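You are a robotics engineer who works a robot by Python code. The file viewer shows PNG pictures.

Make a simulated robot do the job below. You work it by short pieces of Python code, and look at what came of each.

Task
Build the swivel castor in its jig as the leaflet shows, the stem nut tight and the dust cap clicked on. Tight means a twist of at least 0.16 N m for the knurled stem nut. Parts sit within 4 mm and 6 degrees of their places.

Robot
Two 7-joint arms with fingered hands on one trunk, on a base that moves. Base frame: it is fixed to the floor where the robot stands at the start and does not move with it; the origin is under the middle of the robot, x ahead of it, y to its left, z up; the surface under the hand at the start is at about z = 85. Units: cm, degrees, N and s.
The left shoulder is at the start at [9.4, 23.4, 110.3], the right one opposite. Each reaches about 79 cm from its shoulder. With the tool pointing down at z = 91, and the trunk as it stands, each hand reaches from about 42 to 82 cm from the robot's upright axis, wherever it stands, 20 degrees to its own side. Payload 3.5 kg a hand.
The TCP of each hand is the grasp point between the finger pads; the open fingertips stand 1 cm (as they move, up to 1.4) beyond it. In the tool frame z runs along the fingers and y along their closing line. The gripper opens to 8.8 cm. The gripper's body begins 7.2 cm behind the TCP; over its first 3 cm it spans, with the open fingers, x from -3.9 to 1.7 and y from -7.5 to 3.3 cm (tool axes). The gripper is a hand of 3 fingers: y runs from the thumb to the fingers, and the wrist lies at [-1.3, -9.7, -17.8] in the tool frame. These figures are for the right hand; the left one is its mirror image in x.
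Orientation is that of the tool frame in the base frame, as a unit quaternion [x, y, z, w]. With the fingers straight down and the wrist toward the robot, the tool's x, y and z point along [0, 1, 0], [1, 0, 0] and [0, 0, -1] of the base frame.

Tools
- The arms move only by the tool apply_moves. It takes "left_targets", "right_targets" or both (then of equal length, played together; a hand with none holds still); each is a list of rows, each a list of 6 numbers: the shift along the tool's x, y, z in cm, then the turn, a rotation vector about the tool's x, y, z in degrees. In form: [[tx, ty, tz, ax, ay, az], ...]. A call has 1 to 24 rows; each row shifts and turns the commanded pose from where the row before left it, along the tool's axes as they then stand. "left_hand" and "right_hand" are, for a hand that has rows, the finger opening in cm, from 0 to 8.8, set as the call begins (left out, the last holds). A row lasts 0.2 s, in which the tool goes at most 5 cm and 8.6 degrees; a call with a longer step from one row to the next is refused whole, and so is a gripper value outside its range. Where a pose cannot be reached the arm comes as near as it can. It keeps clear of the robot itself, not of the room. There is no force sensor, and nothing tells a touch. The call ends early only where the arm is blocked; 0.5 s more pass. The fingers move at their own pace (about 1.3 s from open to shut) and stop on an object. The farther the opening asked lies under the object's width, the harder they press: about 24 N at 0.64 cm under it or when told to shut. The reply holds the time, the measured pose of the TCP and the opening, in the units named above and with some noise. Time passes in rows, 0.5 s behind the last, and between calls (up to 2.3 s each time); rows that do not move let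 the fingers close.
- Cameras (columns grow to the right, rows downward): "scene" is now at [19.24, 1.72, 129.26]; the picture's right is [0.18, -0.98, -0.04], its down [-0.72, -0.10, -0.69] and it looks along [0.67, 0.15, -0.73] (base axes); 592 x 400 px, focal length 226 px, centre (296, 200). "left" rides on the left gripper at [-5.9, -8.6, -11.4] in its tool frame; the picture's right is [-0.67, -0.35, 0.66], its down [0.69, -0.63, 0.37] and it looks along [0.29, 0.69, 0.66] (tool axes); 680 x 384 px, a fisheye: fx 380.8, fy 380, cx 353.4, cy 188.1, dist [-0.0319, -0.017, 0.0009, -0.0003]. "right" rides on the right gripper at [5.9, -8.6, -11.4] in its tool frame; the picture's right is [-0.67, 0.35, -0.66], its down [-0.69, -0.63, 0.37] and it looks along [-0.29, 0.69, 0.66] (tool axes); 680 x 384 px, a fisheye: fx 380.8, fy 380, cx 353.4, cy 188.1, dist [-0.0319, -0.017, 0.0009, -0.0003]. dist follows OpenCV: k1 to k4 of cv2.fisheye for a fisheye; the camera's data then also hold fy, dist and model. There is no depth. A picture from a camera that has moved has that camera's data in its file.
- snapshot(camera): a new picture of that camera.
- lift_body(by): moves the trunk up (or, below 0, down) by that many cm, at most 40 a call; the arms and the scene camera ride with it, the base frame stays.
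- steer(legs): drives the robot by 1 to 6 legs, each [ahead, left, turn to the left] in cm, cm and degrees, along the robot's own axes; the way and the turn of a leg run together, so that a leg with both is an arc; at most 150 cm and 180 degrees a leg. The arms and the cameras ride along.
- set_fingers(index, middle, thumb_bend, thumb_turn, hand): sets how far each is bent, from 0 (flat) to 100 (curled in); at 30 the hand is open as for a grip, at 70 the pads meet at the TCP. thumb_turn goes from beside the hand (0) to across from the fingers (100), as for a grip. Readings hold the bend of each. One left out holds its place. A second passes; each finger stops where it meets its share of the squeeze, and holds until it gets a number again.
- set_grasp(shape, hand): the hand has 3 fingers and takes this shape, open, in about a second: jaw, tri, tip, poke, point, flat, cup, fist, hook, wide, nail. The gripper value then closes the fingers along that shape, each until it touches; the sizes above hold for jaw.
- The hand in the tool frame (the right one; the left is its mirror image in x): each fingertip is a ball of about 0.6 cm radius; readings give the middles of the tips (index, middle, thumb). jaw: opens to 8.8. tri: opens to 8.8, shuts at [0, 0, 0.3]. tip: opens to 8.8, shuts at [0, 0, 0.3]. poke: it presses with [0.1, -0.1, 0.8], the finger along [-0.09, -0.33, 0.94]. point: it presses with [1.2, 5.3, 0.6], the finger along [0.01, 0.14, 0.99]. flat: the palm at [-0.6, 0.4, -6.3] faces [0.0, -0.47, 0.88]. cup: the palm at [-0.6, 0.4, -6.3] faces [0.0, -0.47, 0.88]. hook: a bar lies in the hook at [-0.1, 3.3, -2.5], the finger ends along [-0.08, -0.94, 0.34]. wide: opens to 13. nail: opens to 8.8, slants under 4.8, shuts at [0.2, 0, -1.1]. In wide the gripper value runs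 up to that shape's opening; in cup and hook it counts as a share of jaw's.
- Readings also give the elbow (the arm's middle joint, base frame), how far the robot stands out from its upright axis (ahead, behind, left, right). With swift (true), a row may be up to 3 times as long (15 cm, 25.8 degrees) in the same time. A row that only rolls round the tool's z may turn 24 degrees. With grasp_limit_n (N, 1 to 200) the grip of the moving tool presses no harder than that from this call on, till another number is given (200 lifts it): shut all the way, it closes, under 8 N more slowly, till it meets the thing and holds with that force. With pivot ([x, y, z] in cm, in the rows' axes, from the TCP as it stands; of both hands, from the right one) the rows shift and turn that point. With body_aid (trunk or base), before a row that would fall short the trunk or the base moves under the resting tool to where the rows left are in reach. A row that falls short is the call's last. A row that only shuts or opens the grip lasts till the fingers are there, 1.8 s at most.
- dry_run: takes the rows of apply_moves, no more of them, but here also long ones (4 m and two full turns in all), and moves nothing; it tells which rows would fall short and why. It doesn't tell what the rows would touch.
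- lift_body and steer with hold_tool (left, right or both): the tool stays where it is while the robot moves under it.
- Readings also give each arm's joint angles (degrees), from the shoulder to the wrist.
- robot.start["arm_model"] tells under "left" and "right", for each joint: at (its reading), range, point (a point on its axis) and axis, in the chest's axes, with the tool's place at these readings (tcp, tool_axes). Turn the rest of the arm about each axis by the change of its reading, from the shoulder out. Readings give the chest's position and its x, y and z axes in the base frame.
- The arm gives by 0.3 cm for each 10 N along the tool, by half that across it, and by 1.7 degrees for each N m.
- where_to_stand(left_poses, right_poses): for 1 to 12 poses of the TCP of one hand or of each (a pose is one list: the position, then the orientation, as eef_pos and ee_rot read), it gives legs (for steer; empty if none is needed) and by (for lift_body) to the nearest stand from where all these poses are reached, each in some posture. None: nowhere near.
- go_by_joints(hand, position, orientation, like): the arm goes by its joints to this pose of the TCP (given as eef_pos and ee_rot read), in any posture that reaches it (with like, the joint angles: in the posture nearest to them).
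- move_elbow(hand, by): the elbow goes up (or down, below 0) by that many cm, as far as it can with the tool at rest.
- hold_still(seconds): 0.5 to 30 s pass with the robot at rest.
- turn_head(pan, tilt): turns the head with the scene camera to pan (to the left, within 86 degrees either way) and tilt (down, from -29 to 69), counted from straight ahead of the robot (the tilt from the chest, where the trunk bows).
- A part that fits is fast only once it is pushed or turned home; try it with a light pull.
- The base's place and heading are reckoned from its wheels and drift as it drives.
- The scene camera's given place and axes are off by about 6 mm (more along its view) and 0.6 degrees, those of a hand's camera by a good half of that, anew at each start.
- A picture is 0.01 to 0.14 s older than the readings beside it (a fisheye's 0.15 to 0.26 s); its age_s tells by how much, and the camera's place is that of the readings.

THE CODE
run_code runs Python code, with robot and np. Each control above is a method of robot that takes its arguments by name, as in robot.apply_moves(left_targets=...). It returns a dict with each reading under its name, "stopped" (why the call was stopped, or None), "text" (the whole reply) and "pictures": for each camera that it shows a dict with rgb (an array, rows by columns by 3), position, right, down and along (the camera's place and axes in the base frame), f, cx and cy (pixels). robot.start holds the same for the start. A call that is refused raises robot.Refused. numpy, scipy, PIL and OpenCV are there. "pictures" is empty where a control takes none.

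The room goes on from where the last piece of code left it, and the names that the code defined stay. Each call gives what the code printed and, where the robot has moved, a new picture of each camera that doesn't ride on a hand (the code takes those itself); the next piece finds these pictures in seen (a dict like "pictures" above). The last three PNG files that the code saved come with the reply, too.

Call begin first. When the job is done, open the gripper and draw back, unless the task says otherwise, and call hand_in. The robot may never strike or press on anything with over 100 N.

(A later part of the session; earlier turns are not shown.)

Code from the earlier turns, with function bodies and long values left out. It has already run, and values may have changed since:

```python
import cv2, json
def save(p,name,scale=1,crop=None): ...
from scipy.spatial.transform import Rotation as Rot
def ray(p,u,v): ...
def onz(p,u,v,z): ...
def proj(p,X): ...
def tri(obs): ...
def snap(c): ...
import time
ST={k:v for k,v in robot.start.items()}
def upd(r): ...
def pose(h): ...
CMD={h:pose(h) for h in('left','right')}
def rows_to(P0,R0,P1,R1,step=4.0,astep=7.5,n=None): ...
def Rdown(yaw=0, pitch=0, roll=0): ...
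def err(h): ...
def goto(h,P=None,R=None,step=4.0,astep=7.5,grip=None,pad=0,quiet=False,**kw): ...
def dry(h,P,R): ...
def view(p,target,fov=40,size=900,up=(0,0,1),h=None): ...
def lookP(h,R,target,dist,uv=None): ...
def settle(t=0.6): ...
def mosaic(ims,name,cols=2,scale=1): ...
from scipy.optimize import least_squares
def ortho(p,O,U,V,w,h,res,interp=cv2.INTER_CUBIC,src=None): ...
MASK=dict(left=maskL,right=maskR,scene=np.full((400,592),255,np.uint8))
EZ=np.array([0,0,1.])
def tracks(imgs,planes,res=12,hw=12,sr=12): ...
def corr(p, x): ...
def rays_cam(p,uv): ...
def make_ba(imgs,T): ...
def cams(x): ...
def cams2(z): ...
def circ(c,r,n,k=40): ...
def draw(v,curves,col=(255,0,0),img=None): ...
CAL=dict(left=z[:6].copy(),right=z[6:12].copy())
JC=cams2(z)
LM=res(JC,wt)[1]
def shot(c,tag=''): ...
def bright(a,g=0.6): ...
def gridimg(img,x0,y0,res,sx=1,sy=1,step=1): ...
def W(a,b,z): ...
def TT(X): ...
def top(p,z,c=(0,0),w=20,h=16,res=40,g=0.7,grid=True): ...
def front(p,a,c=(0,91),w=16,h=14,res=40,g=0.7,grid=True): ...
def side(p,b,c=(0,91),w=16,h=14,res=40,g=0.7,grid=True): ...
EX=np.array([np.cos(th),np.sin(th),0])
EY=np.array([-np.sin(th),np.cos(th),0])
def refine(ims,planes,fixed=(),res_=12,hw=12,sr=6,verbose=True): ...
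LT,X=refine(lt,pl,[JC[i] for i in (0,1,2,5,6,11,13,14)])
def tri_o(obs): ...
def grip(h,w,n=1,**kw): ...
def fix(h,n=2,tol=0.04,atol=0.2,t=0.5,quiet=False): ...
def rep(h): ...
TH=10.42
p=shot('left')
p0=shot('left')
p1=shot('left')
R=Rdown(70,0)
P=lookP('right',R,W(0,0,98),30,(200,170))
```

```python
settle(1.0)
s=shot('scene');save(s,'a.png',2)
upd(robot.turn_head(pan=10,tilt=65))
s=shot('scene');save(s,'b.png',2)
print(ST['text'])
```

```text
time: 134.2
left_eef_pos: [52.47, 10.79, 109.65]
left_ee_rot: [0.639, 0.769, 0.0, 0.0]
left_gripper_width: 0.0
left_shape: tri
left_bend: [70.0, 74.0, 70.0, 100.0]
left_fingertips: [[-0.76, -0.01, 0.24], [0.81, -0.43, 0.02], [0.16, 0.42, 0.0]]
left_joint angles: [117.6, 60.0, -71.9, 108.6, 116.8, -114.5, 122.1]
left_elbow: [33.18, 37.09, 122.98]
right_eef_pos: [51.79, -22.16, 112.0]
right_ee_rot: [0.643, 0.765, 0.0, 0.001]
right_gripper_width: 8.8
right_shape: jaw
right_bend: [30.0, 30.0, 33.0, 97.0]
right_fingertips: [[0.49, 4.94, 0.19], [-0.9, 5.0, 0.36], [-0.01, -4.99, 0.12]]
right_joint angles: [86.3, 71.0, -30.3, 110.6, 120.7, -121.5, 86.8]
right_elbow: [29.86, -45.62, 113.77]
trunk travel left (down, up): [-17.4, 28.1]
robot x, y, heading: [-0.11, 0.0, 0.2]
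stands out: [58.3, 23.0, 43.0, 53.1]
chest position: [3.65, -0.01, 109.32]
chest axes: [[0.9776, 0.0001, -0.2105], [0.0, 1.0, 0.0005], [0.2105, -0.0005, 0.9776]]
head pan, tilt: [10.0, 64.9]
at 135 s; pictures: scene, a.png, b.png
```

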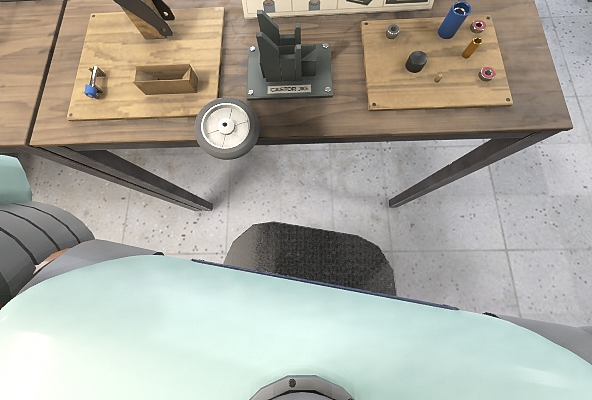

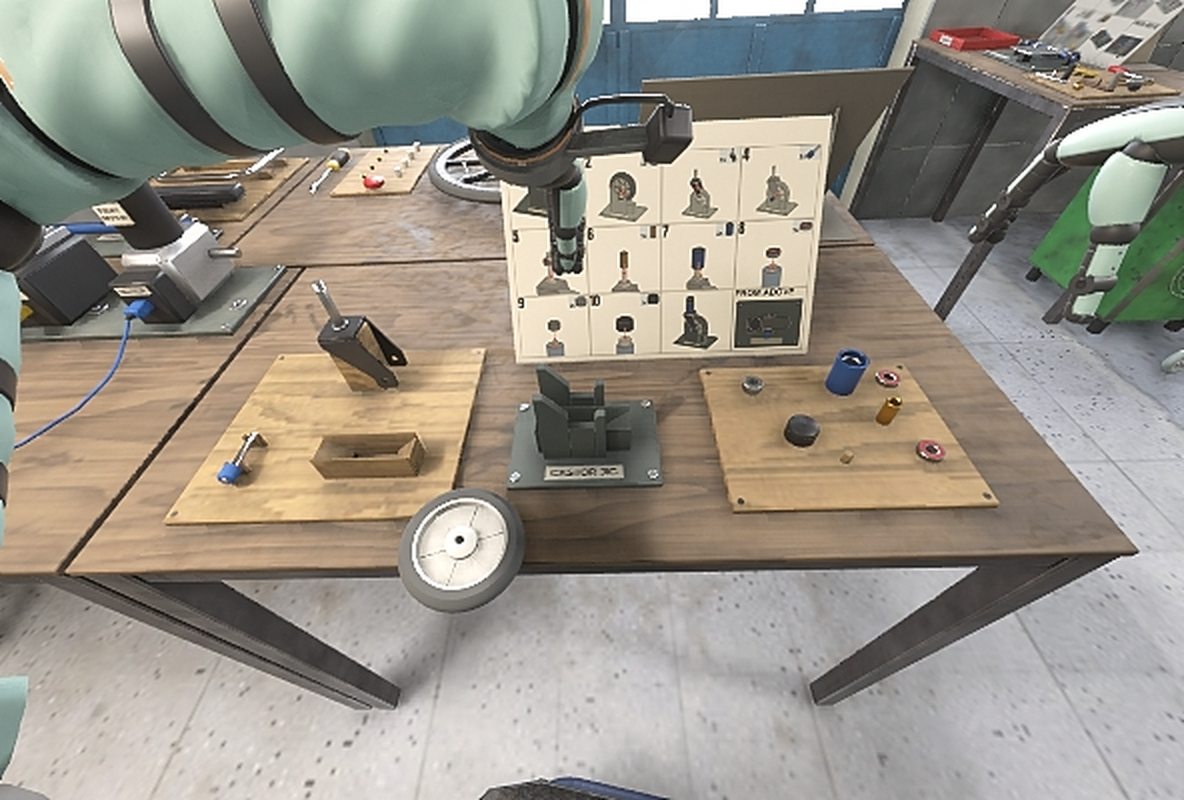

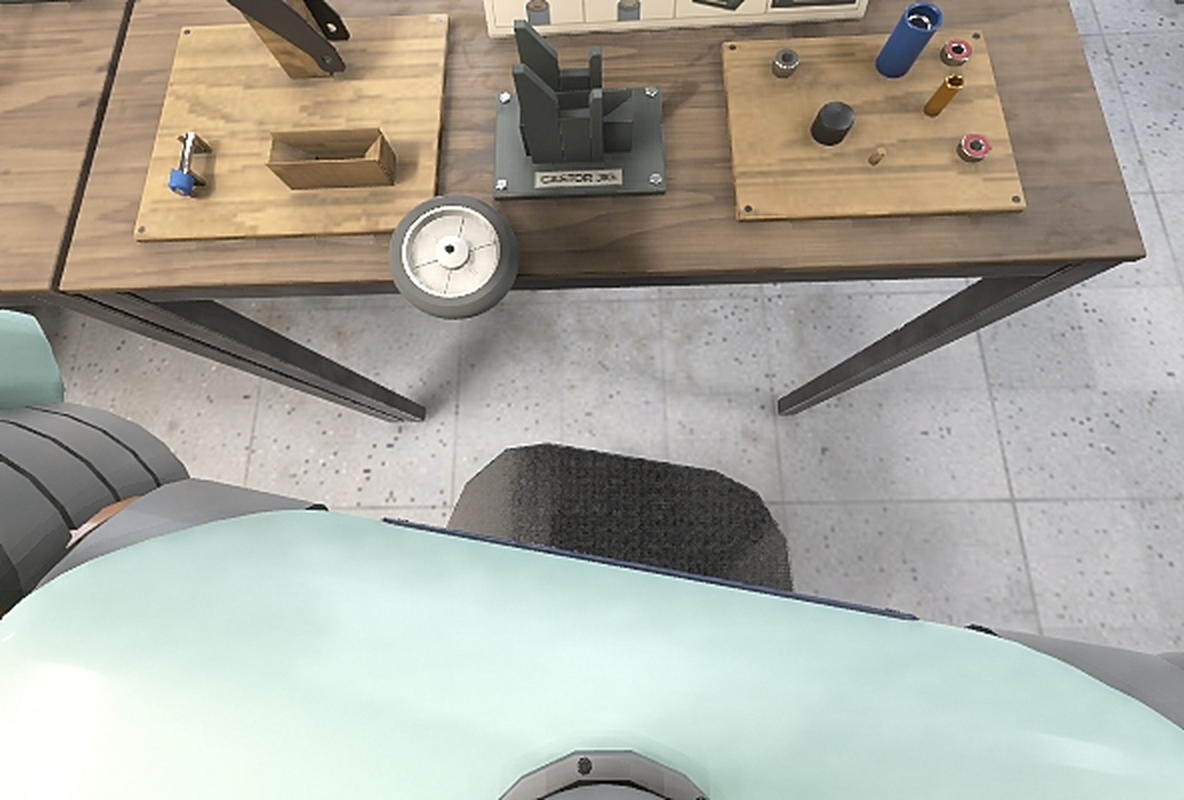

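```python
upd(robot.turn_head(pan=10,tilt=45))
def wheel_curves(c,n):
    c=np.array(c,float);n=np.array(n,float);n/=np.linalg.norm(n)
    return [circ(c-n*1.4,4.5,n),circ(c-n*1.4,5.3,n),circ(c,6.25,n),circ(c-n*1.75,0.42,n),circ(c-n*1.75,1.0,n)]
out=[]
for p,tips in((p,[[-0.7, 3.49, 0.46], [0.63, 3.62, 0.26], [0.03, -3.64, 0.27]]),(p0,[[-0.76, 1.34, 0.27], [0.77, 1.43, 0.27], [0.0, -2.08, 0.21]]),(p1,[[-0.76, 1.34, 0.27], [0.77, 1.43, 0.27], [0.0, -2.08, 0.21]])):
    P,R=p['tcp'];c=W(-3.03,24.97,92.7)+(P-p0['tcp'][0] if p is p1 else 0)
    v=view(p,P-[0,0,3],fov=55,size=800);v['rgb']=bright(v['rgb'],0.7)
    im=draw(v,wheel_curves(c,EX))
    tp=P+R.apply(tips)
    out.append(draw(v,[circ(k,0.6,k-p['position']) for k in tp],(0,255,0),im))
mosaic(out,'a.png',2)
```

```text
at 139 s; pictures: scene, a.png
```

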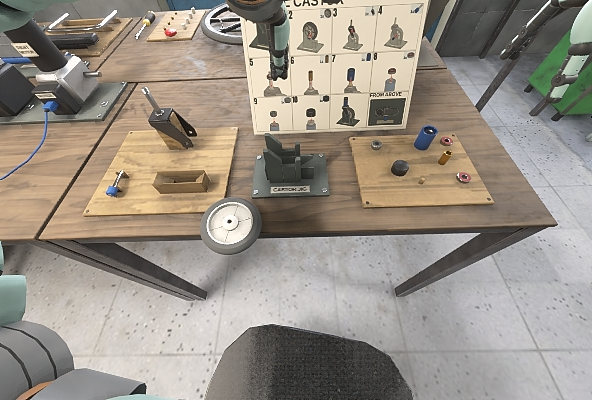

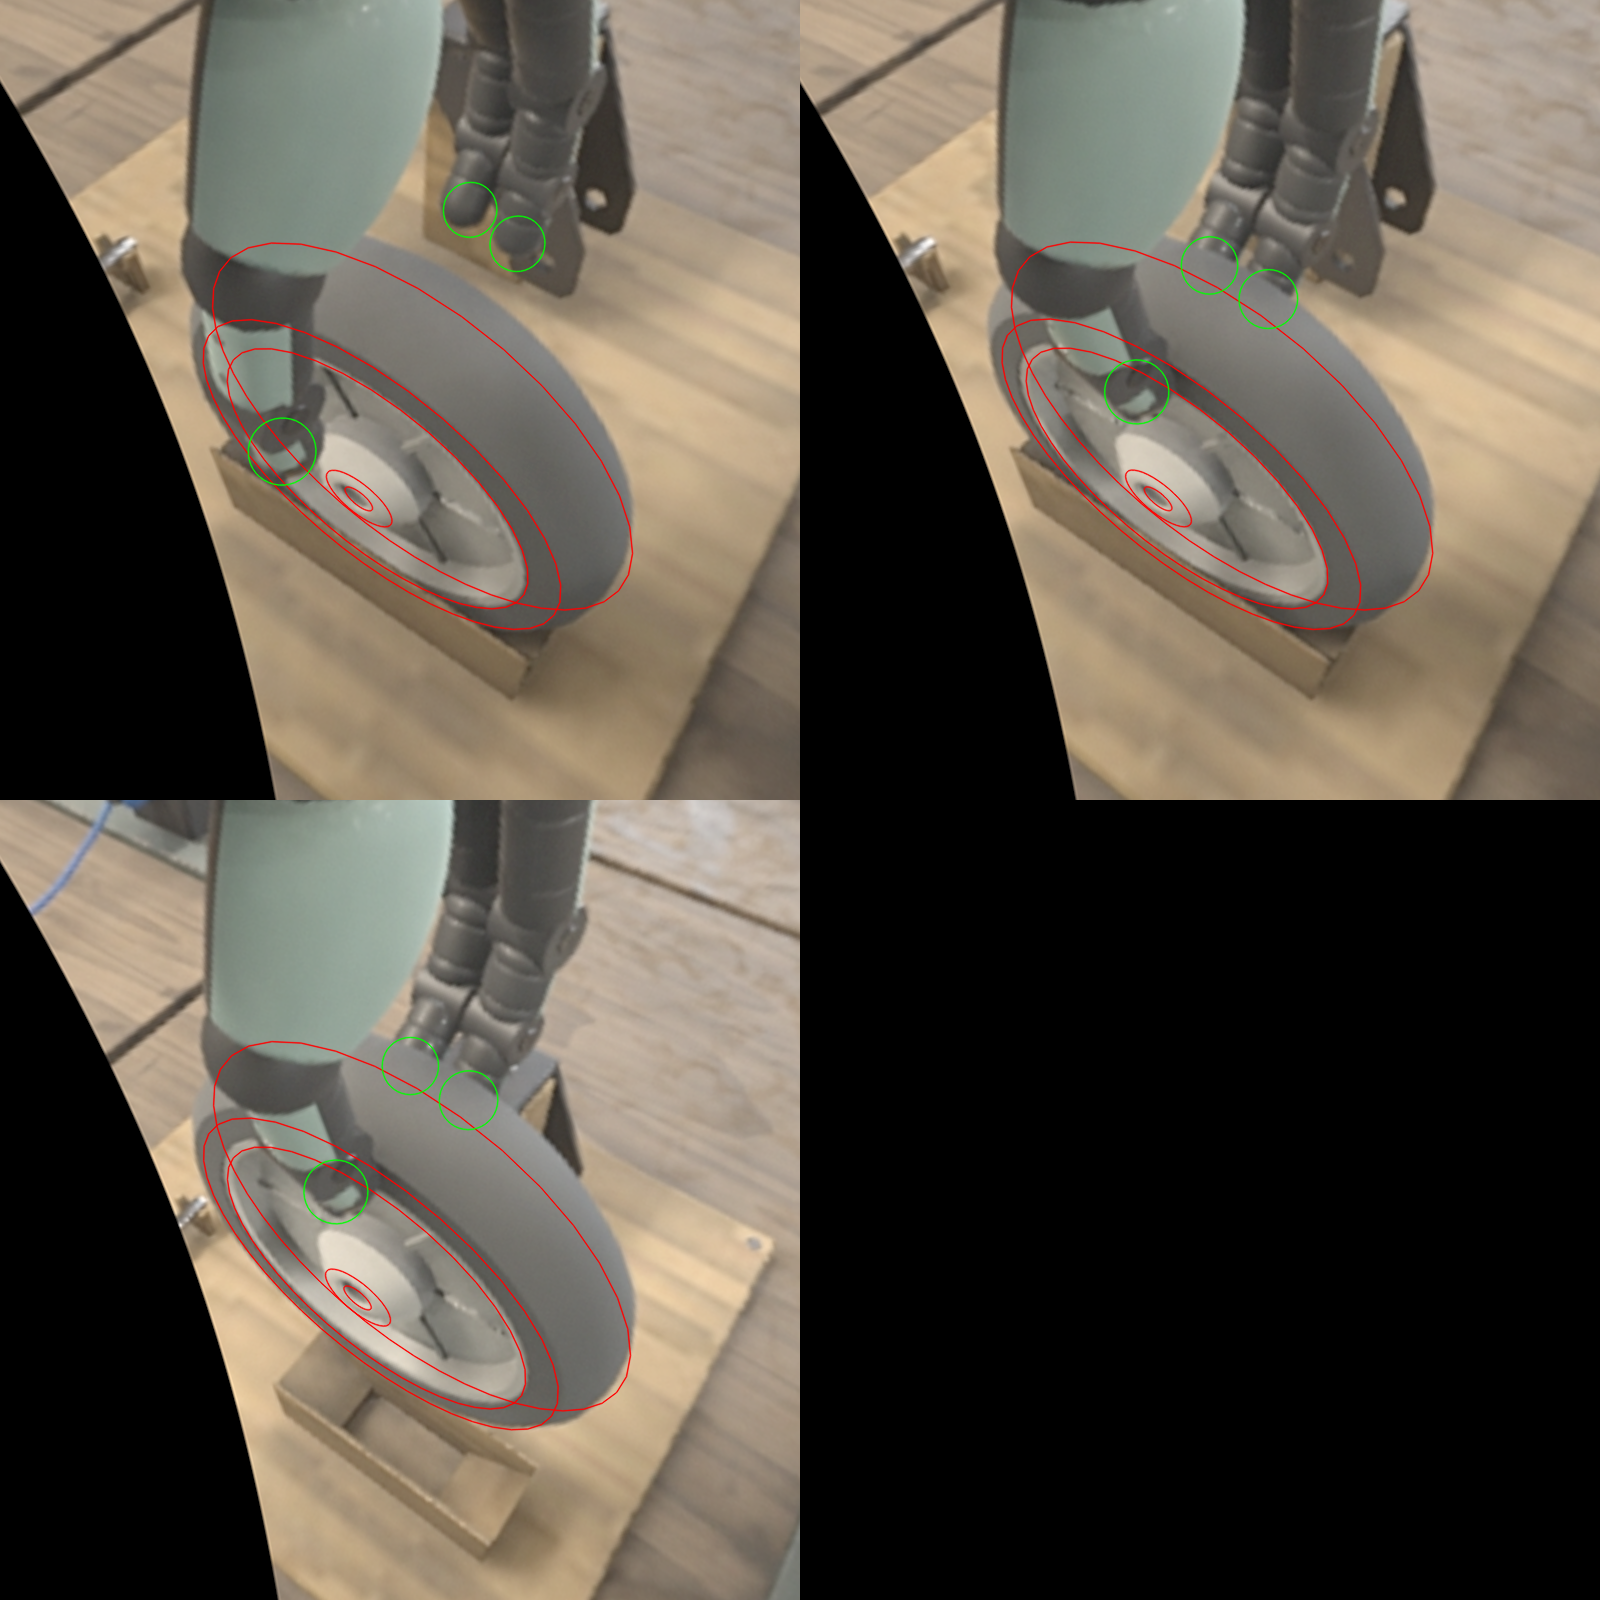

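```python
s=shot('scene');Wc=onz(s,232,218,88.5);print(Wc,TT(Wc))
upd(robot.set_grasp(shape='jaw',hand='left'))
plan=[]
for (y,pt,ro,d) in [(10,-35,-10,26),(-30,-35,0,26),(50,-25,0,27),(-60,-20,0,28),(90,-20,0,27)]:
    R=Rdown(y,pt,ro);P=lookP('left',R,Wc,d); plan.append((P,R))
    print(y,pt,ro,TT(P),dry('left',P,R)[:300].split('\n')[0])
```

```text
[37.16 19.12 88.5 ] [-13.21  11.19  88.5 ]
10 -35 -10 [-13.6   17.69  99.5 ] every row is in reach
-30 -35 0 [ -9.95  14.82 100.32] every row is in reach
50 -25 0 [-17.92  13.58 101.14] every row is in reach
-60 -20 0 [ -9.85  16.07 101.87] every row is in reach
90 -20 0 [-18.56   8.91 100.91] left hand would fall short: row 11, 12 (row 11: joint 1, 7 at its end (1 is at the shoulder); short by 1.0 cm and 4.0 degrees; another posture of the arm reaches the last pose; with body_aid the robot looks for a place from which the rows are in reach)
at 142 s; pictures: scene
```

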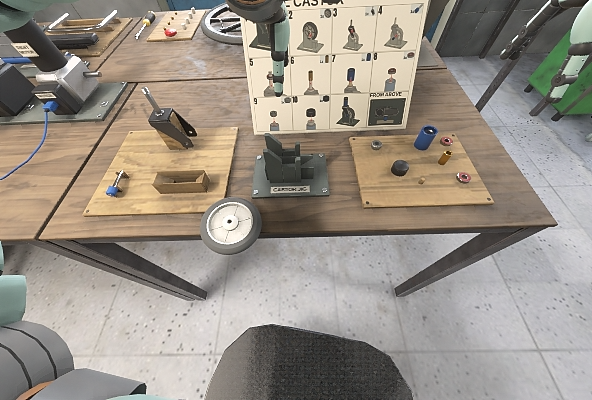

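```python
goto('left',W(-10,15,108),Rdown(10,-20))
ws=[]
for k in (3,1,0,2):
    goto('left',*plan[k],quiet=True); settle(); ws.append(shot('left','wheel'))
mosaic(ws,'a.png',2,1.1)
WS,_=refine(ws,[(W(17,45,86),-EY,-EX,32,29),(W(15,30,85.05),-EY,-EX,50,32),(W(7,10,86.05),-EY,-EX,20,14)],[JC[i] for i in (0,1,2,5,6,11,13,14)]+LT[:4])
mosaic([top(q,88.3,c=(-12,11),w=16,h=16,res=45) for q in WS],'b.png')
```

```text
left at [ 39.92  23.54 107.46] err [ 0.29  0.08 -0.54] [ 0.01 -0.04  0.3 ] w 8.68
tracks 120 [65 56 56 64 62 51 56 54 35 35 31 43 32 23 26 45] med 0.11260155056598561
[[-0.04  0.01  0.    0.02 -0.08  0.09]
 [-0.12  0.   -0.05  0.09 -0.12 -0.18]
 [ 0.02 -0.08 -0.01  0.12  0.05 -0.06]
 [ 0.08 -0.13 -0.05  0.13  0.1  -0.15]]
at 154 s; pictures: scene, a.png, b.png
```

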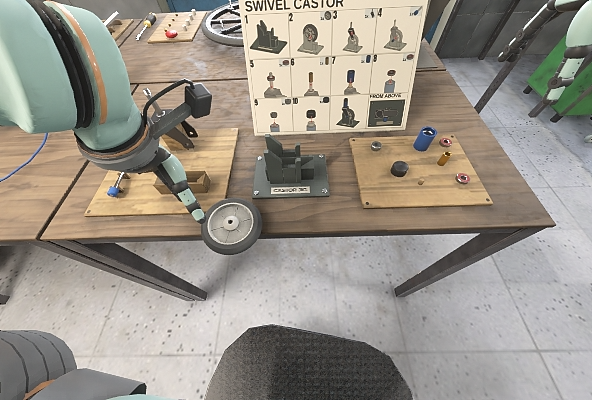

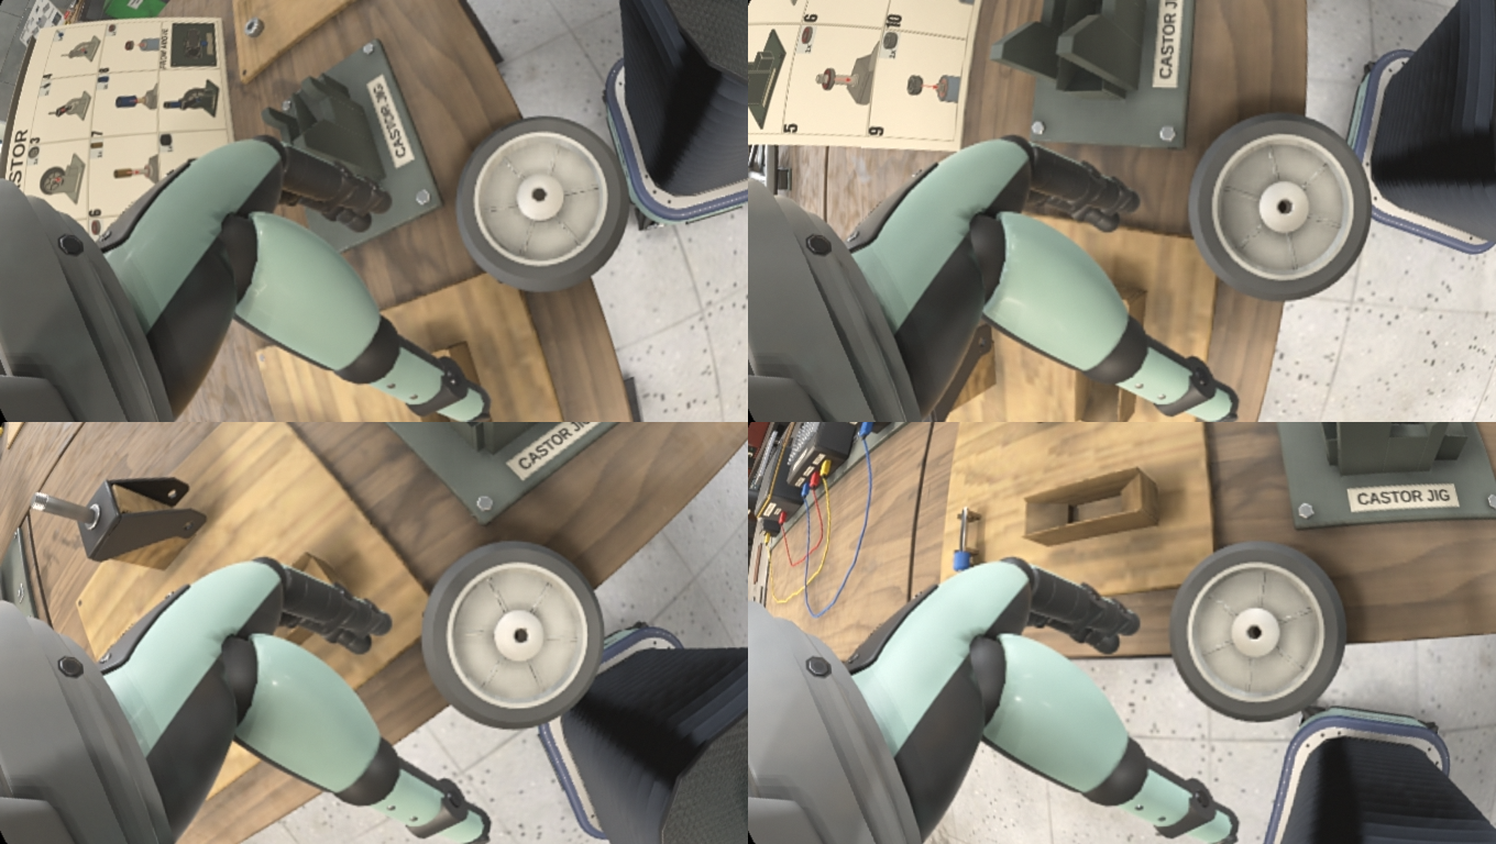

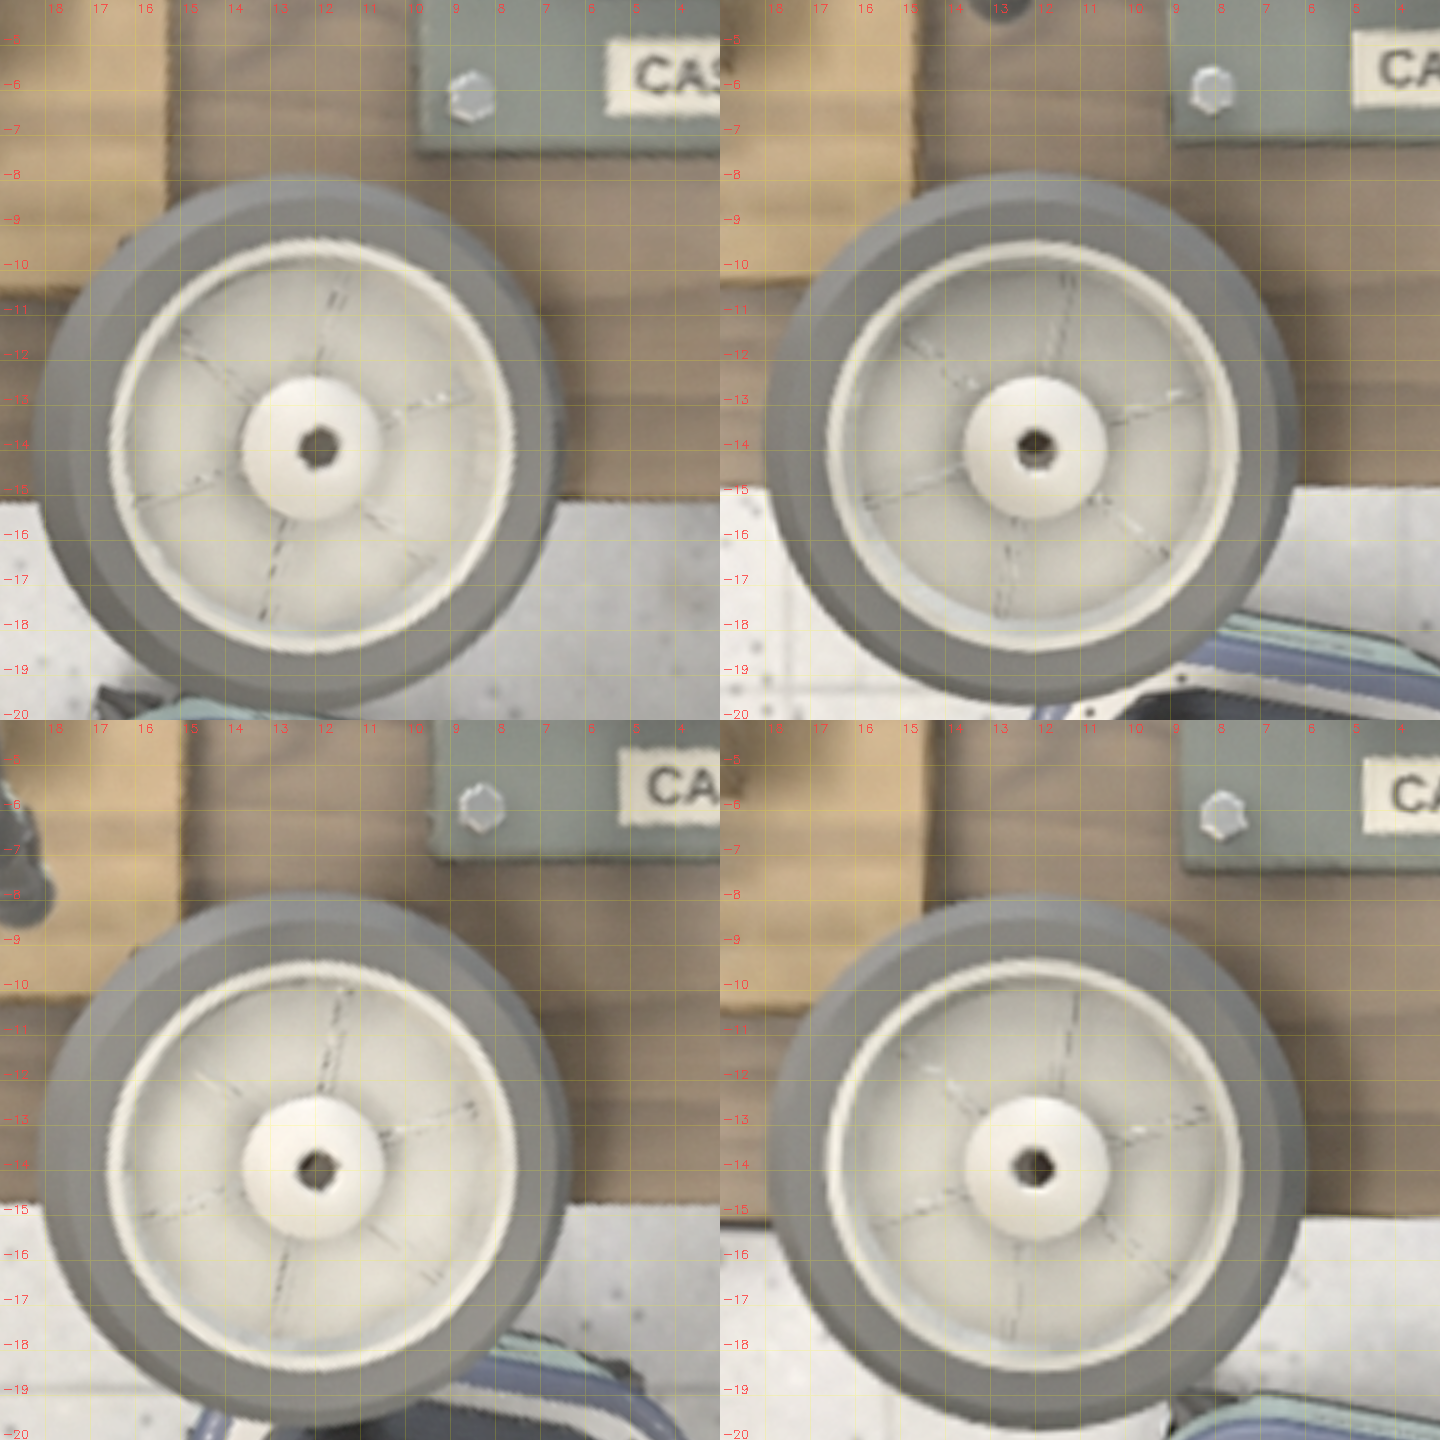

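```python
def edgefit(cams,model,x0,sig,search=(5,3,2),pol=None,chan=None,verbose=True,mask=True,minstr=3):
    # model(x,cam)-> list of (pts Nx3, polarity); polarity sign of the gradient along image normal (left of travel), 0 = any
    x=np.array(x0,float);x0=x.copy();sig=np.array(sig,float)
    G=[cv2.GaussianBlur(c['rgb'].astype(np.float32) if chan is None else chan(c['rgb'].astype(np.float32))[...,None].repeat(3,2),(0,0),0.6) for c in cams]
    for S in search:
        obs=[]
        for ci,c in enumerate(cams):
            for k,(pts,po) in enumerate(model(x,c)):
                uv=proj(c,pts);t=np.gradient(uv,axis=0);t/=np.linalg.norm(t,axis=1)[:,None]+1e-9;n=np.stack([t[:,1],-t[:,0]],1)
                if po in('in','out'):
                    sg=np.sign(np.sum((uv-uv.mean(0))*n));n=n*sg;po=-1 if po=='in' else 1   # 'in': inside brighter
                ss=np.arange(-S-0.5,S+0.51,0.25)
                q=uv[:,None]+ss[None,:,None]*n[:,None]
                I=cv2.remap(G[ci],q[...,0].astype(np.float32),q[...,1].astype(np.float32),cv2.INTER_CUBIC)
                g=I[:,4:]-I[:,:-4]
                g=np.linalg.norm(g,axis=2)/1.73 if po==0 else g.mean(2)*po
                j=g.argmax(1);st=g.max(1);off=ss[2:-2][j]
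                H,Wd=c['rgb'].shape[:2]
                ok=(st>minstr)&(j>0)&(j<g.shape[1]-1)&(uv[:,0]>3)&(uv[:,0]<Wd-4)&(uv[:,1]>3)&(uv[:,1]<H-4)
                if mask and 'mask' in c: ok&=c['mask'][np.clip(uv[:,1].astype(int),0,H-1),np.clip(uv[:,0].astype(int),0,Wd-1)]>0
                obs.append((ci,k,ok,uv+off[:,None]*n,n))
        def f(x):
            M=[model(x,c) for c in cams]
            return np.concatenate([np.sum((proj(cams[ci],M[ci][k][0])-tg)*n,1)[ok] for ci,k,ok,tg,n in obs])
        s=least_squares(lambda x:np.r_[f(x)/0.4,(x-x0)/sig],x,loss='soft_l1',x_scale=sig);x=s.x
    r=f(x)
    if verbose: print('fit',x,'n',len(r),'med',np.median(np.abs(r)).round(2))
    return x
def nrm(x): 
    n=EZ+np.tan(np.radians(x[0]))*EX+np.tan(np.radians(x[1]))*EY; return n/np.linalg.norm(n)
mdl=lambda x,c:[(circ(W(*x[:3]),x[5],nrm(x[3:5]),60),'in')]
xw=edgefit(WS,mdl,[-13.9,12.05,88.3,-5,-3,4.55],[1,1,1,10,10,0.3])
goto('left',W(-12,15,106),Rdown(TH,-10))
upd(robot.set_grasp(shape='tri',hand='left'));grip('left',1.9);settle();rep('left');q=shot('left')
out=[]
for p in (p0,p1,q):
    P,R=p['tcp']
    v=view(p,P+R.apply([0,0,-1]),fov=30,size=550,up=R.apply([0,0,-1]));v['rgb']=bright(v['rgb'],0.6)
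    tp=P+R.apply(ST['left_fingertips'] if p is q else [[-0.76, 1.34, 0.27], [0.77, 1.43, 0.27], [0.0, -2.08, 0.21]])
    out.append(draw(v,[circ(k,0.6,k-p['position']) for k in tp],(0,255,0)))
mosaic(out,'a.png',3)
```

```text
fit [-13.96  12.01  88.17  -4.17  -3.95   4.59] n 244 med 0.22
left at [ 37.83  23.33 105.86] err [ 0.16  0.24 -0.14] [-0.29 -0.01  0.27] w 8.68
left T [-11.82  15.19 105.84] err [ 0.18  0.19 -0.16] [-0.28  0.05  0.36] w 2.01 [[-0.79, 1.47, 0.25], [0.68, 1.66, 0.32], [-0.06, -1.58, 0.19]]
at 159 s; pictures: scene, a.png
```

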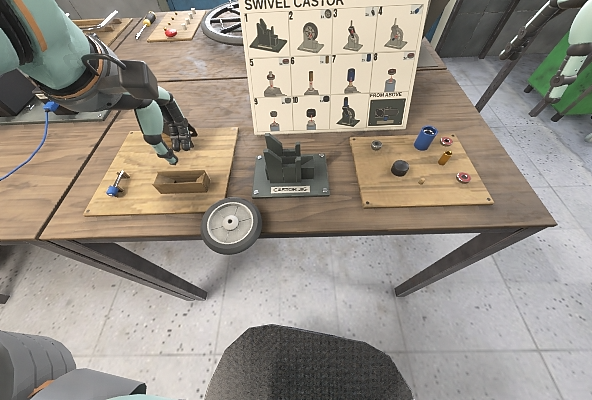

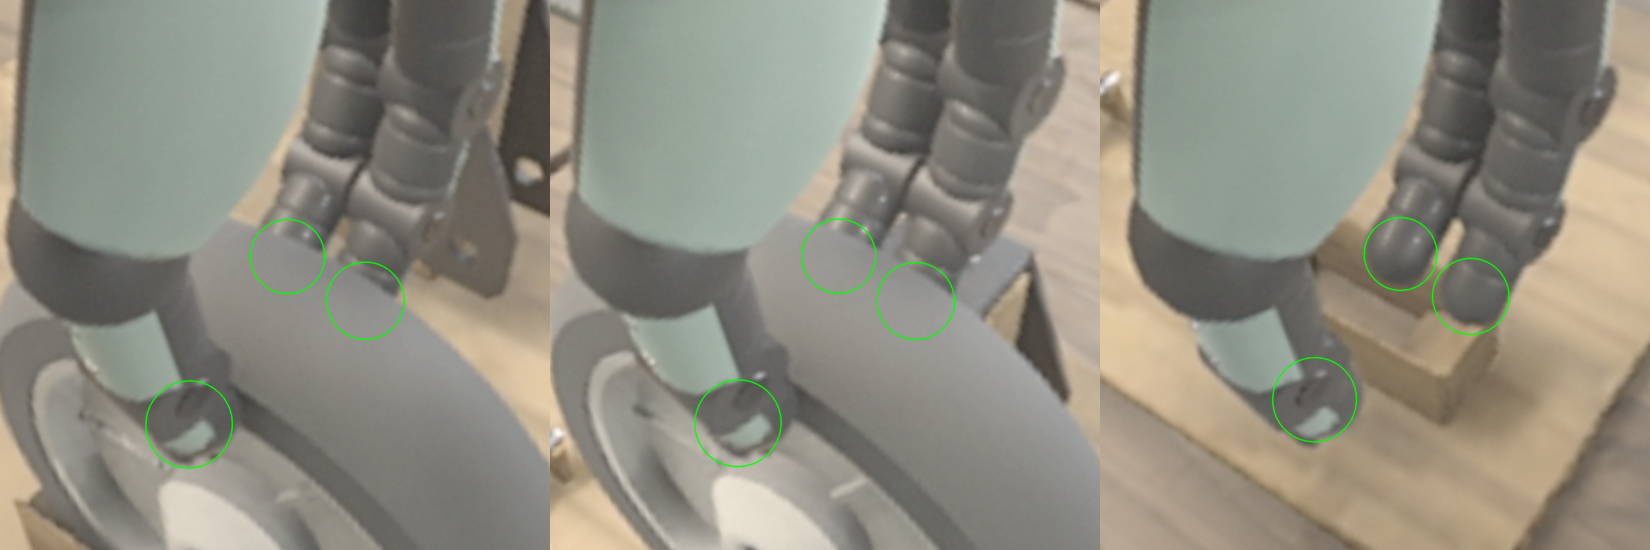

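```python
nW=nrm(xw[3:5]);cW=W(*xw[:3])-1.4*nW
def frame(zt,yt):
    zt=np.array(zt,float);yt=np.array(yt,float);yt/=np.linalg.norm(yt);zt=zt-yt*(zt@yt);zt/=np.linalg.norm(zt)
    return Rot.from_matrix(np.array([np.cross(yt,zt),yt,zt]).T)
def pl7(P,R): return [float(k) for k in list(P)+list(R.as_quat())]
for ang in (0,-20,-35):
    d=Rot.from_euler('z',ang,degrees=True).apply(EX)
    Rg=frame(d,nW);zt=Rg.apply([0,0,1]);Pg=cW-3.5*zt
    poses=[pl7(Pg-8*zt,Rg),pl7(Pg,Rg),pl7(W(-12,12,93),Rdown(TH+ang,45)),pl7(W(-8,12,98),Rdown(TH+ang,0)),pl7(W(0,0,108),Rdown(TH)),pl7(W(0,0,96),Rdown(TH))]
    r=robot.where_to_stand(left_poses=poses);print(ang,Pg,r['text'])
```

```text
0 [32.93 19.3  86.53] legs: [[0.0, -7.5, 0.0]]
by: 10.0
-20 [32.92 20.51 86.63] legs: []
by: 10.0
-35 [33.18 21.37 86.71] legs: []
by: 10.0
at 159 s; pictures: scene
```

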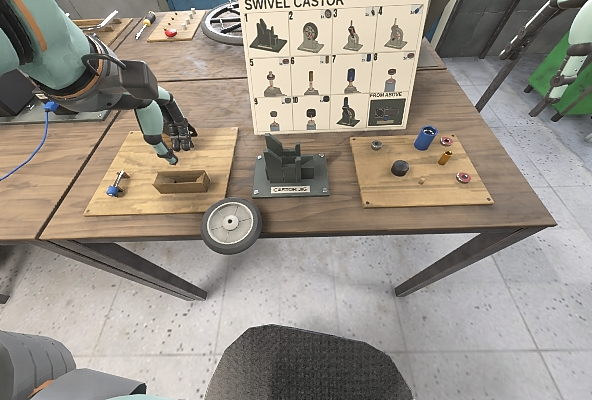

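```python
AM=robot.start['arm_model']
def fk(h,q,chest=None):
    m=AM[h];R=np.eye(3);t=np.zeros(3);pts=[];axs=[]
    for i in range(7):
        a=np.array(m['axis'][i]);a=a/np.linalg.norm(a);p=np.array(m['point'][i])
        pts.append(R@p+t);axs.append(R@a)
        Ri=Rot.from_rotvec(a*np.radians(q[i]-m['at'][i])).as_matrix()
        t=R@(p-Ri@p)+t;R=R@Ri
    P=R@np.array(m['tcp'])+t;Rt=R@np.array(m['tool_axes']).T
    cp,cR=chest if chest is not None else getchest()
    return cp+cR@P,cR@Rt,cp+np.array(pts)@cR.T,np.array(axs)@cR.T
def getchest(d=(0,0,0)): return np.array(ST['chest position'])+np.array(d),np.array(ST['chest axes']).T
def ik(h,P,R,q0,chest=None,it=80,center=0.05):
    rg=np.array(AM[h]['range']);q=np.array(q0,float);mid=rg.mean(1);hw=(rg[:,1]-rg[:,0])/2
    for k in range(it):
        p,Rm,pts,axs=fk(h,q,chest)
        e=np.r_[P-p,20*Rot.from_matrix(R.as_matrix()@Rm.T).as_rotvec()]
        Jm=np.r_[np.cross(axs,p-pts).T,20*axs.T]
        Jp=Jm.T@np.linalg.inv(Jm@Jm.T+0.5*np.eye(6))
        dq=Jp@e+(np.eye(7)-Jp@Jm)@(-center*((q-mid)/hw)**5)*(k<it-8)
        dq=np.degrees(dq);dq*=min(1,15/np.abs(dq).max())
        q=np.clip(q+dq,rg[:,0],rg[:,1])
    return q,np.linalg.norm(e),np.minimum(q-rg[:,0],rg[:,1]-q).min(),pts
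print(fk('left',ST['left_joint angles'])[0],pose('left')[0],ST['left_joint angles'])
for ang in (0,-20):
  d=Rot.from_euler('z',ang,degrees=True).apply(EX)
  Rg=frame(d,nW);zt=Rg.apply([0,0,1]);Pg=cW-3.5*zt
  for dx,dz in((-10,0),(-20,0),(-20,10),(-28,0)):
    ch=getchest((dx,0,dz));q=ST['left_joint angles'];print('ang',ang,dx,dz)
    for P,R in [(W(0,0,96),Rdown(TH)),(W(-8,12,98),Rdown(TH+ang,0)),(W(-12,12,93),Rdown(TH+ang,45)),(Pg,Rg),(Pg-8*zt,Rg)]:
        q,e,mg,pts=ik('left',P,R,q,ch);print('  ',q.round(0),round(e,2),round(mg),'elb',TT(pts[3]).round(0),'wr',TT(pts[5]).round(0))
```

```text
[ 37.5   23.26 106.11] [ 37.81  23.31 105.84] [96.1, 92.6, -47.4, 138.8, 136.2, -116.9, 121.1]
ang 0 -10 0
   [  91.   46.  -62.   91.   87. -106.  107.] 0.0 53 elb [-20.  28. 110.] wr [-10.   1. 114.]
   [  89.   74.  -63.  122.   96. -103.  112.] 0.0 22 elb [-26.  41. 114.] wr [-18.  13. 116.]
   [  44.   59.  -53.  144.   18. -120.  122.] 0.35 0 elb [-31.  42.  95.] wr [-31.  13.  99.]
   [  20.   44.  -63.  111.  -73. -107.  141.] 0.0 31 elb [-42.  40.  86.] wr [-34.  14.  76.]
   [   6.   41.  -61.  116.  -88. -105.  138.] 0.0 28 elb [-49.  41.  84.] wr [-42.  14.  75.]
ang 0 -20 0
   [ 93.  30. -53.  55.  75. -94.  80.] 0.0 53 elb [-29.  22. 109.] wr [-10.   1. 114.]
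   [  84.   60.  -54.   96.   89. -103.   95.] 0.0 48 elb [-32.  37. 110.] wr [-18.  13. 116.]
   [  52.   56.  -50.  125.   16. -100.  113.] 0.0 19 elb [-38.  41.  97.] wr [-31.  13.  99.]
   [ 29.  39. -56.  96. -71. -97. 144.] 0.0 28 elb [-47.  38.  85.] wr [-34.  14.  76.]
   [ 17.  37. -54. 106. -82. -95. 138.] 0.0 34 elb [-53.  39.  83.] wr [-42.  14.  75.]
ang 0 -20 10
   [ 85.  27. -56.  54.  65. -83.  79.] 0.0 50 elb [-30.  22. 113.] wr [-10.   1. 114.]
   [ 72.  55. -53.  96.  74. -94.  93.] 0.0 48 elb [-33.  37. 114.] wr [-18.  13. 116.]
   [ 40.  48. -52. 114.  -5. -88. 113.] 0.0 30 elb [-42.  40. 101.] wr [-31.  13.  99.]
   [  26.   25.  -51.   70.  -83. -101.  163.] 0.0 9 elb [-50.  33.  92.] wr [-34.  14.  76.]
   [  15.   26.  -51.   81.  -89. -103.  159.] 0.0 13 elb [-56.  35.  90.] wr [-42.  14.  75.]
ang 0 -28 0
   [101.  19. -59.  23.  73. -74.  60.] 3.04 21 elb [-40.  13. 112.] wr [-13.   2. 113.]
   [ 90.  49. -56.  70.  84. -93.  78.] 0.0 68 elb [-38.  33. 110.] wr [-18.  13. 116.]
   [ 60.  52. -53. 107.  13. -86. 109.] 0.0 37 elb [-43.  40.  98.] wr [-31.  13.  99.]
   [ 39.  33. -53.  80. -72. -90. 149.] 0.0 23 elb [-51.  35.  86.] wr [-34.  14.  76.]
   [ 26.  33. -50.  94. -81. -89. 142.] 0.0 30 elb [-57.  38.  83.] wr [-42.  14.  75.]
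ang -20 -10 0
   [  91.   46.  -62.   91.   87. -106.  107.] 0.0 53 elb [-20.  28. 110.] wr [-10.   1. 114.]
   [ 79.  77. -52. 121.  94. -89.  82.] 0.0 23 elb [-28.  43. 112.] wr [-17.  16. 116.]
   [ 30.  72. -38. 144.   4. -73. 104.] 0.55 0 elb [-37.  48.  99.] wr [-30.  20.  99.]
   [ 11.  53. -51. 113. -91. -84. 156.] 0.0 16 elb [-45.  45.  88.] wr [-33.  21.  76.]
   [  2.  58. -56. 119. -93. -95. 158.] 0.0 14 elb [-48.  47.  91.] wr [-40.  24.  76.]
ang -20 -20 0
   [ 93.  30. -53.  55.  75. -94.  80.] 0.0 53 elb [-29.  22. 109.] wr [-10.   1. 114.]
   [ 79.  61. -46.  95.  91. -92.  66.] 0.0 49 elb [-33.  39. 108.] wr [-17.  16. 116.]
   [ 36.  59. -32. 124.  10. -60.  85.] 0.0 20 elb [-43.  45.  95.] wr [-30.  20.  99.]
   [ 21.  44. -43.  98. -96. -72. 161.] 0.0 11 elb [-50.  42.  86.] wr [-33.  21.  76.]
   [ 12.  52. -48. 109. -92. -83. 160.] 0.0 12 elb [-54.  46.  88.] wr [-40.  24.  76.]
ang -20 -20 10
   [ 85.  27. -56.  54.  65. -83.  79.] 0.0 50 elb [-30.  22. 113.] wr [-10.   1. 114.]
   [ 69.  58. -50.  95.  77. -79.  65.] 0.0 49 elb [-34.  39. 114.] wr [-17.  16. 116.]
   [ 27.  49. -34. 114. -13. -46.  87.] 0.0 30 elb [-47.  43.  99.] wr [-30.  20.  99.]
   [ 28.  37. -57.  72. -90. -94. 172.] 2.33 0 elb [-48.  38.  94.] wr [-33.  21.  76.]
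   [ 18.  43. -58.  84. -90. -99. 172.] 1.47 0 elb [-52.  42.  95.] wr [-40.  24.  76.]
ang -20 -28 0
   [101.  19. -59.  23.  73. -74.  60.] 3.04 21 elb [-40.  13. 112.] wr [-13.   2. 113.]
   [ 87.  50. -51.  69.  89. -84.  50.] 0.0 67 elb [-38.  34. 109.] wr [-17.  16. 116.]
   [ 48.  54. -36. 106.  10. -49.  79.] 0.0 38 elb [-47.  43.  95.] wr [-30.  20.  99.]
   [ 33.  40. -44.  81. -96. -71. 168.] 0.0 4 elb [-52.  39.  87.] wr [-33.  21.  76.]
   [ 24.  48. -48.  97. -90. -78. 163.] 0.0 9 elb [-57.  44.  88.] wr [-40.  24.  76.]
at 159 s; pictures: none, as the robot has not moved
```

```python
# landmarks are stored in table coordinates
LMK=[]
def Tdir(v): return np.array([v@EX,v@EY,v@EZ])
def Wdir(t): return t[0]*EX+t[1]*EY+t[2]*EZ
RES=14;HW=14
def patch(p,X,U,V,hw):
    u=np.arange(-hw,hw+1)/RES
    Q=X+u[None,:,None]*U+u[:,None,None]*V
    uv=proj(p,Q.reshape(-1,3)).reshape(len(u),len(u),2).astype(np.float32)
    if 'gray' not in p: p['gray']=cv2.cvtColor(p['rgb'],cv2.COLOR_RGB2GRAY).astype(np.float32)
    H,Wd=p['gray'].shape
    if uv[...,0].min()<1 or uv[...,1].min()<1 or uv[...,0].max()>Wd-2 or uv[...,1].max()>H-2: return None
    return cv2.GaussianBlur(cv2.remap(p['gray'],uv[...,0],uv[...,1],cv2.INTER_CUBIC),(0,0),1.0)
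def vis(p,X):
    u,v=proj(p,X);m=MASK[p['cam']]
    return 0<=v<m.shape[0] and 0<=u<m.shape[1] and m[int(v),int(u)]>0 and (X-p['position'])@p['along']>0
def addlm(cams,planes):
    for pln,tol in planes:
        T=tracks(cams,[pln],12,12,6)
        if not T: continue
        rs_,oi,ot=make_ba(cams,T);wt=np.ones(len(oi))
        for _ in range(4):
            r,X=rs_(cams,wt);e=np.linalg.norm(r,axis=1);wt=1/(1+(e/0.3)**2)
        O,U,V=pln[:3];n=np.cross(U,V);c=0
        for k,t in enumerate(T):
            ek=e[ot==k]
            if abs((X[k]-O)@n)>tol or np.median(ek)>0.25: continue
            if any(np.linalg.norm(l['X']-TT(X[k]))<0.6 for l in LMK): continue
            js=[o[0] for o,ee in zip(t,ek) if ee<0.25]
            js.sort(key=lambda j:np.linalg.norm(cams[j]['position']-X[k])**2/abs((cams[j]['position']-X[k])@n))
            pt=patch(cams[js[0]],X[k],U,V,HW)
            if pt is None: continue
            LMK.append(dict(X=TT(X[k]),U=Tdir(U),V=Tdir(V),t=pt));c+=1
        print('added',c,'of',len(T))
# leaflet plane from earlier landmarks
t=TT(LM);m=(t[:,0]>13)&(t[:,2]>86.5);A=np.c_[t[m,1],t[m,2],np.ones(m.sum())];cf=np.linalg.lstsq(A,t[m,0],rcond=None)[0]
for _ in range(3):
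    k=np.abs(A@cf-t[m,0])<0.15;cf=np.linalg.lstsq(A[k],t[m,0][k],rcond=None)[0]
print(cf*100,k.sum(),len(k))
Ul=Wdir(np.array([-cf[0],-1,0]));Ul/=np.linalg.norm(Ul);Vl=Wdir(np.array([-cf[1],0,-1]));Vl-=Ul*(Vl@Ul);Vl/=np.linalg.norm(Vl)
LEAF=(W(cf@[11.5,112,1],11.5,112),Ul,Vl,44,33)
t0=time.time()
addlm(JC+LT+WS,[(LEAF,0.12),((W(17,45,85.98),-EY,-EX,32,29),0.12),((W(30,55,85.05),-EY,-EX,75,47),0.12),((W(8,11,86.06),-EY,-EX,22,16),0.4),((W(13,-13,85.98),-EY,-EX,28,25),0.12)])
print(len(LMK),time.time()-t0)
def match(p,sr=6,thr=0.85):
    ob=[]
    for l in LMK:
        X=W(*l['X'])
        if not vis(p,X): continue
        U,V=Wdir(l['U']),Wdir(l['V'])
        g=patch(p,X,U,V,HW+sr)
        if g is None: continue
        s=cv2.matchTemplate(g,l['t'],cv2.TM_CCOEFF_NORMED)
        b,a_=np.unravel_index(s.argmax(),s.shape)
        if s[b,a_]<thr or min(a_,b)==0 or max(a_,b)==2*sr: continue
        Hx=s[b,a_-1]-2*s[b,a_]+s[b,a_+1];Hy=s[b-1,a_]-2*s[b,a_]+s[b+1,a_];Hxy=(s[b+1,a_+1]-s[b+1,a_-1]-s[b-1,a_+1]+s[b-1,a_-1])/4
        H=np.array([[Hx,Hxy],[Hxy,Hy]])
        if np.linalg.eigvalsh(-H)[0]<0.002: continue
        d=-np.linalg.solve(H,[(s[b,a_+1]-s[b,a_-1])/2,(s[b+1,a_]-s[b-1,a_])/2])
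        ob.append((X,proj(p,X+U*(a_-sr+d[0])/RES+V*(b-sr+d[1])/RES)))
    return ob
def loc(p,sp=0.1,sa=0.15,srs=(8,4),verbose=True):
    x=np.zeros(6);sig=np.array([sp]*3+[sa]*3);q=p
    for sr in srs:
        ob=match(q,sr)
        if len(ob)<3:
            if verbose: print('loc: few',len(ob))
            return p
        X=np.array([o[0] for o in ob]);uv=np.array([o[1] for o in ob])
        f=lambda x:(proj(corr(p,x),X)-uv).ravel()
        x=least_squares(lambda x:np.r_[f(x)/0.8,x/sig],x,loss='soft_l1').x
        for _ in range(3):
            w=np.repeat(1/np.sqrt(1+(np.linalg.norm(f(x).reshape(-1,2),axis=1)/0.4)**2),2)
            x=least_squares(lambda x:np.r_[w*f(x)/0.25,x/sig],x).x
        q=corr(p,x)
    if 'tcp' in p:
        B0=np.array([p['right'],p['down'],p['along']]).T;B1=np.array([q['right'],q['down'],q['along']]).T
        dR=B1@np.linalg.inv(B0);P,R=p['tcp']
        q['tcp']=(q['position']+dR@(P-p['position']),Rot.from_matrix(dR)*R)
        q['dtcp']=q['tcp'][0]-P;q['drot']=np.degrees(Rot.from_matrix(dR).as_rotvec())
        if verbose: print('loc n',len(ob),'med',np.median(np.abs(f(x))).round(2),'dTCP',Tdir(q['dtcp']),'drot',Tdir(q['drot']))
    elif verbose: print('loc n',len(ob),'med',np.median(np.abs(f(x))).round(2),x)
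    return q
for k in ws+[p0,p1]: loc(k)
sc=loc(shot('scene'),0.6,0.6,(14,6,4))
```

```text
[   -0.12    58.01 -3491.9 ] 89 89
added 167 of 175
added 39 of 62
added 15 of 135
added 28 of 49
added 5 of 20
254 154.52183866500854
loc n 130 med 0.05 dTCP [0.05 0.   0.02] drot [-0.03 -0.12 -0.07]
loc n 65 med 0.12 dTCP [ 0.13 -0.05  0.08] drot [-0.05 -0.14  0.13]
loc n 18 med 0.11 dTCP [ 0.08 -0.12 -0.02] drot [-0.08 -0.07  0.03]
loc n 48 med 0.09 dTCP [ 0.15 -0.14 -0.  ] drot [-0.1  -0.18  0.09]
loc n 7 med 0.2 dTCP [-0.01 -0.2   0.03] drot [-0.13  0.04 -0.02]
loc n 25 med 0.09 dTCP [-0.09 -0.22 -0.03] drot [-0.13  0.13 -0.04]
loc n 205 med 0.07 [-0.01 -0.47 -0.58 -0.65 -0.12  0.04]
at 159 s; pictures: none, as the robot has not moved
```

```python
CAL['scene']=np.array([-0.01,-0.47,-0.58,-0.65,-0.12,0.04])
cWT=TT(cW);nWT=Tdir(nW)
def drive(legs):
    b0=np.array(ST['robot x, y, heading'],float)
    r=upd(robot.steer(legs=legs)); settle(1.0)
    b1=np.array(ST['robot x, y, heading'],float);print('base',b0,'->',b1)
    for h in CMD: CMD[h]=pose(h)
drive([[-18,0,0]])
sc0=shot('scene');sc=loc(sc0,0.8,0.8,(16,8,4))
l0=shot('left');l1=loc(l0,0.8,0.8,(16,8,4))
r0=shot('right');r1=loc(r0,0.8,0.8,(16,8,4))
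mosaic([l0,r0],'a.png')
```

```text
base [-0.11  0.    0.2 ] -> [-18.1    0.05   0.2 ]
loc n 146 med 0.06 [ 0.1  -0.17  0.14  0.03  0.02  0.03]
loc n 19 med 0.15 dTCP [ 0.33 -0.05 -0.03] drot [-0.2   0.13 -0.08]
loc n 55 med 0.13 dTCP [ 0.29 -0.01  0.08] drot [-0.05  0.01  0.03]
at 162 s; pictures: scene, a.png
```

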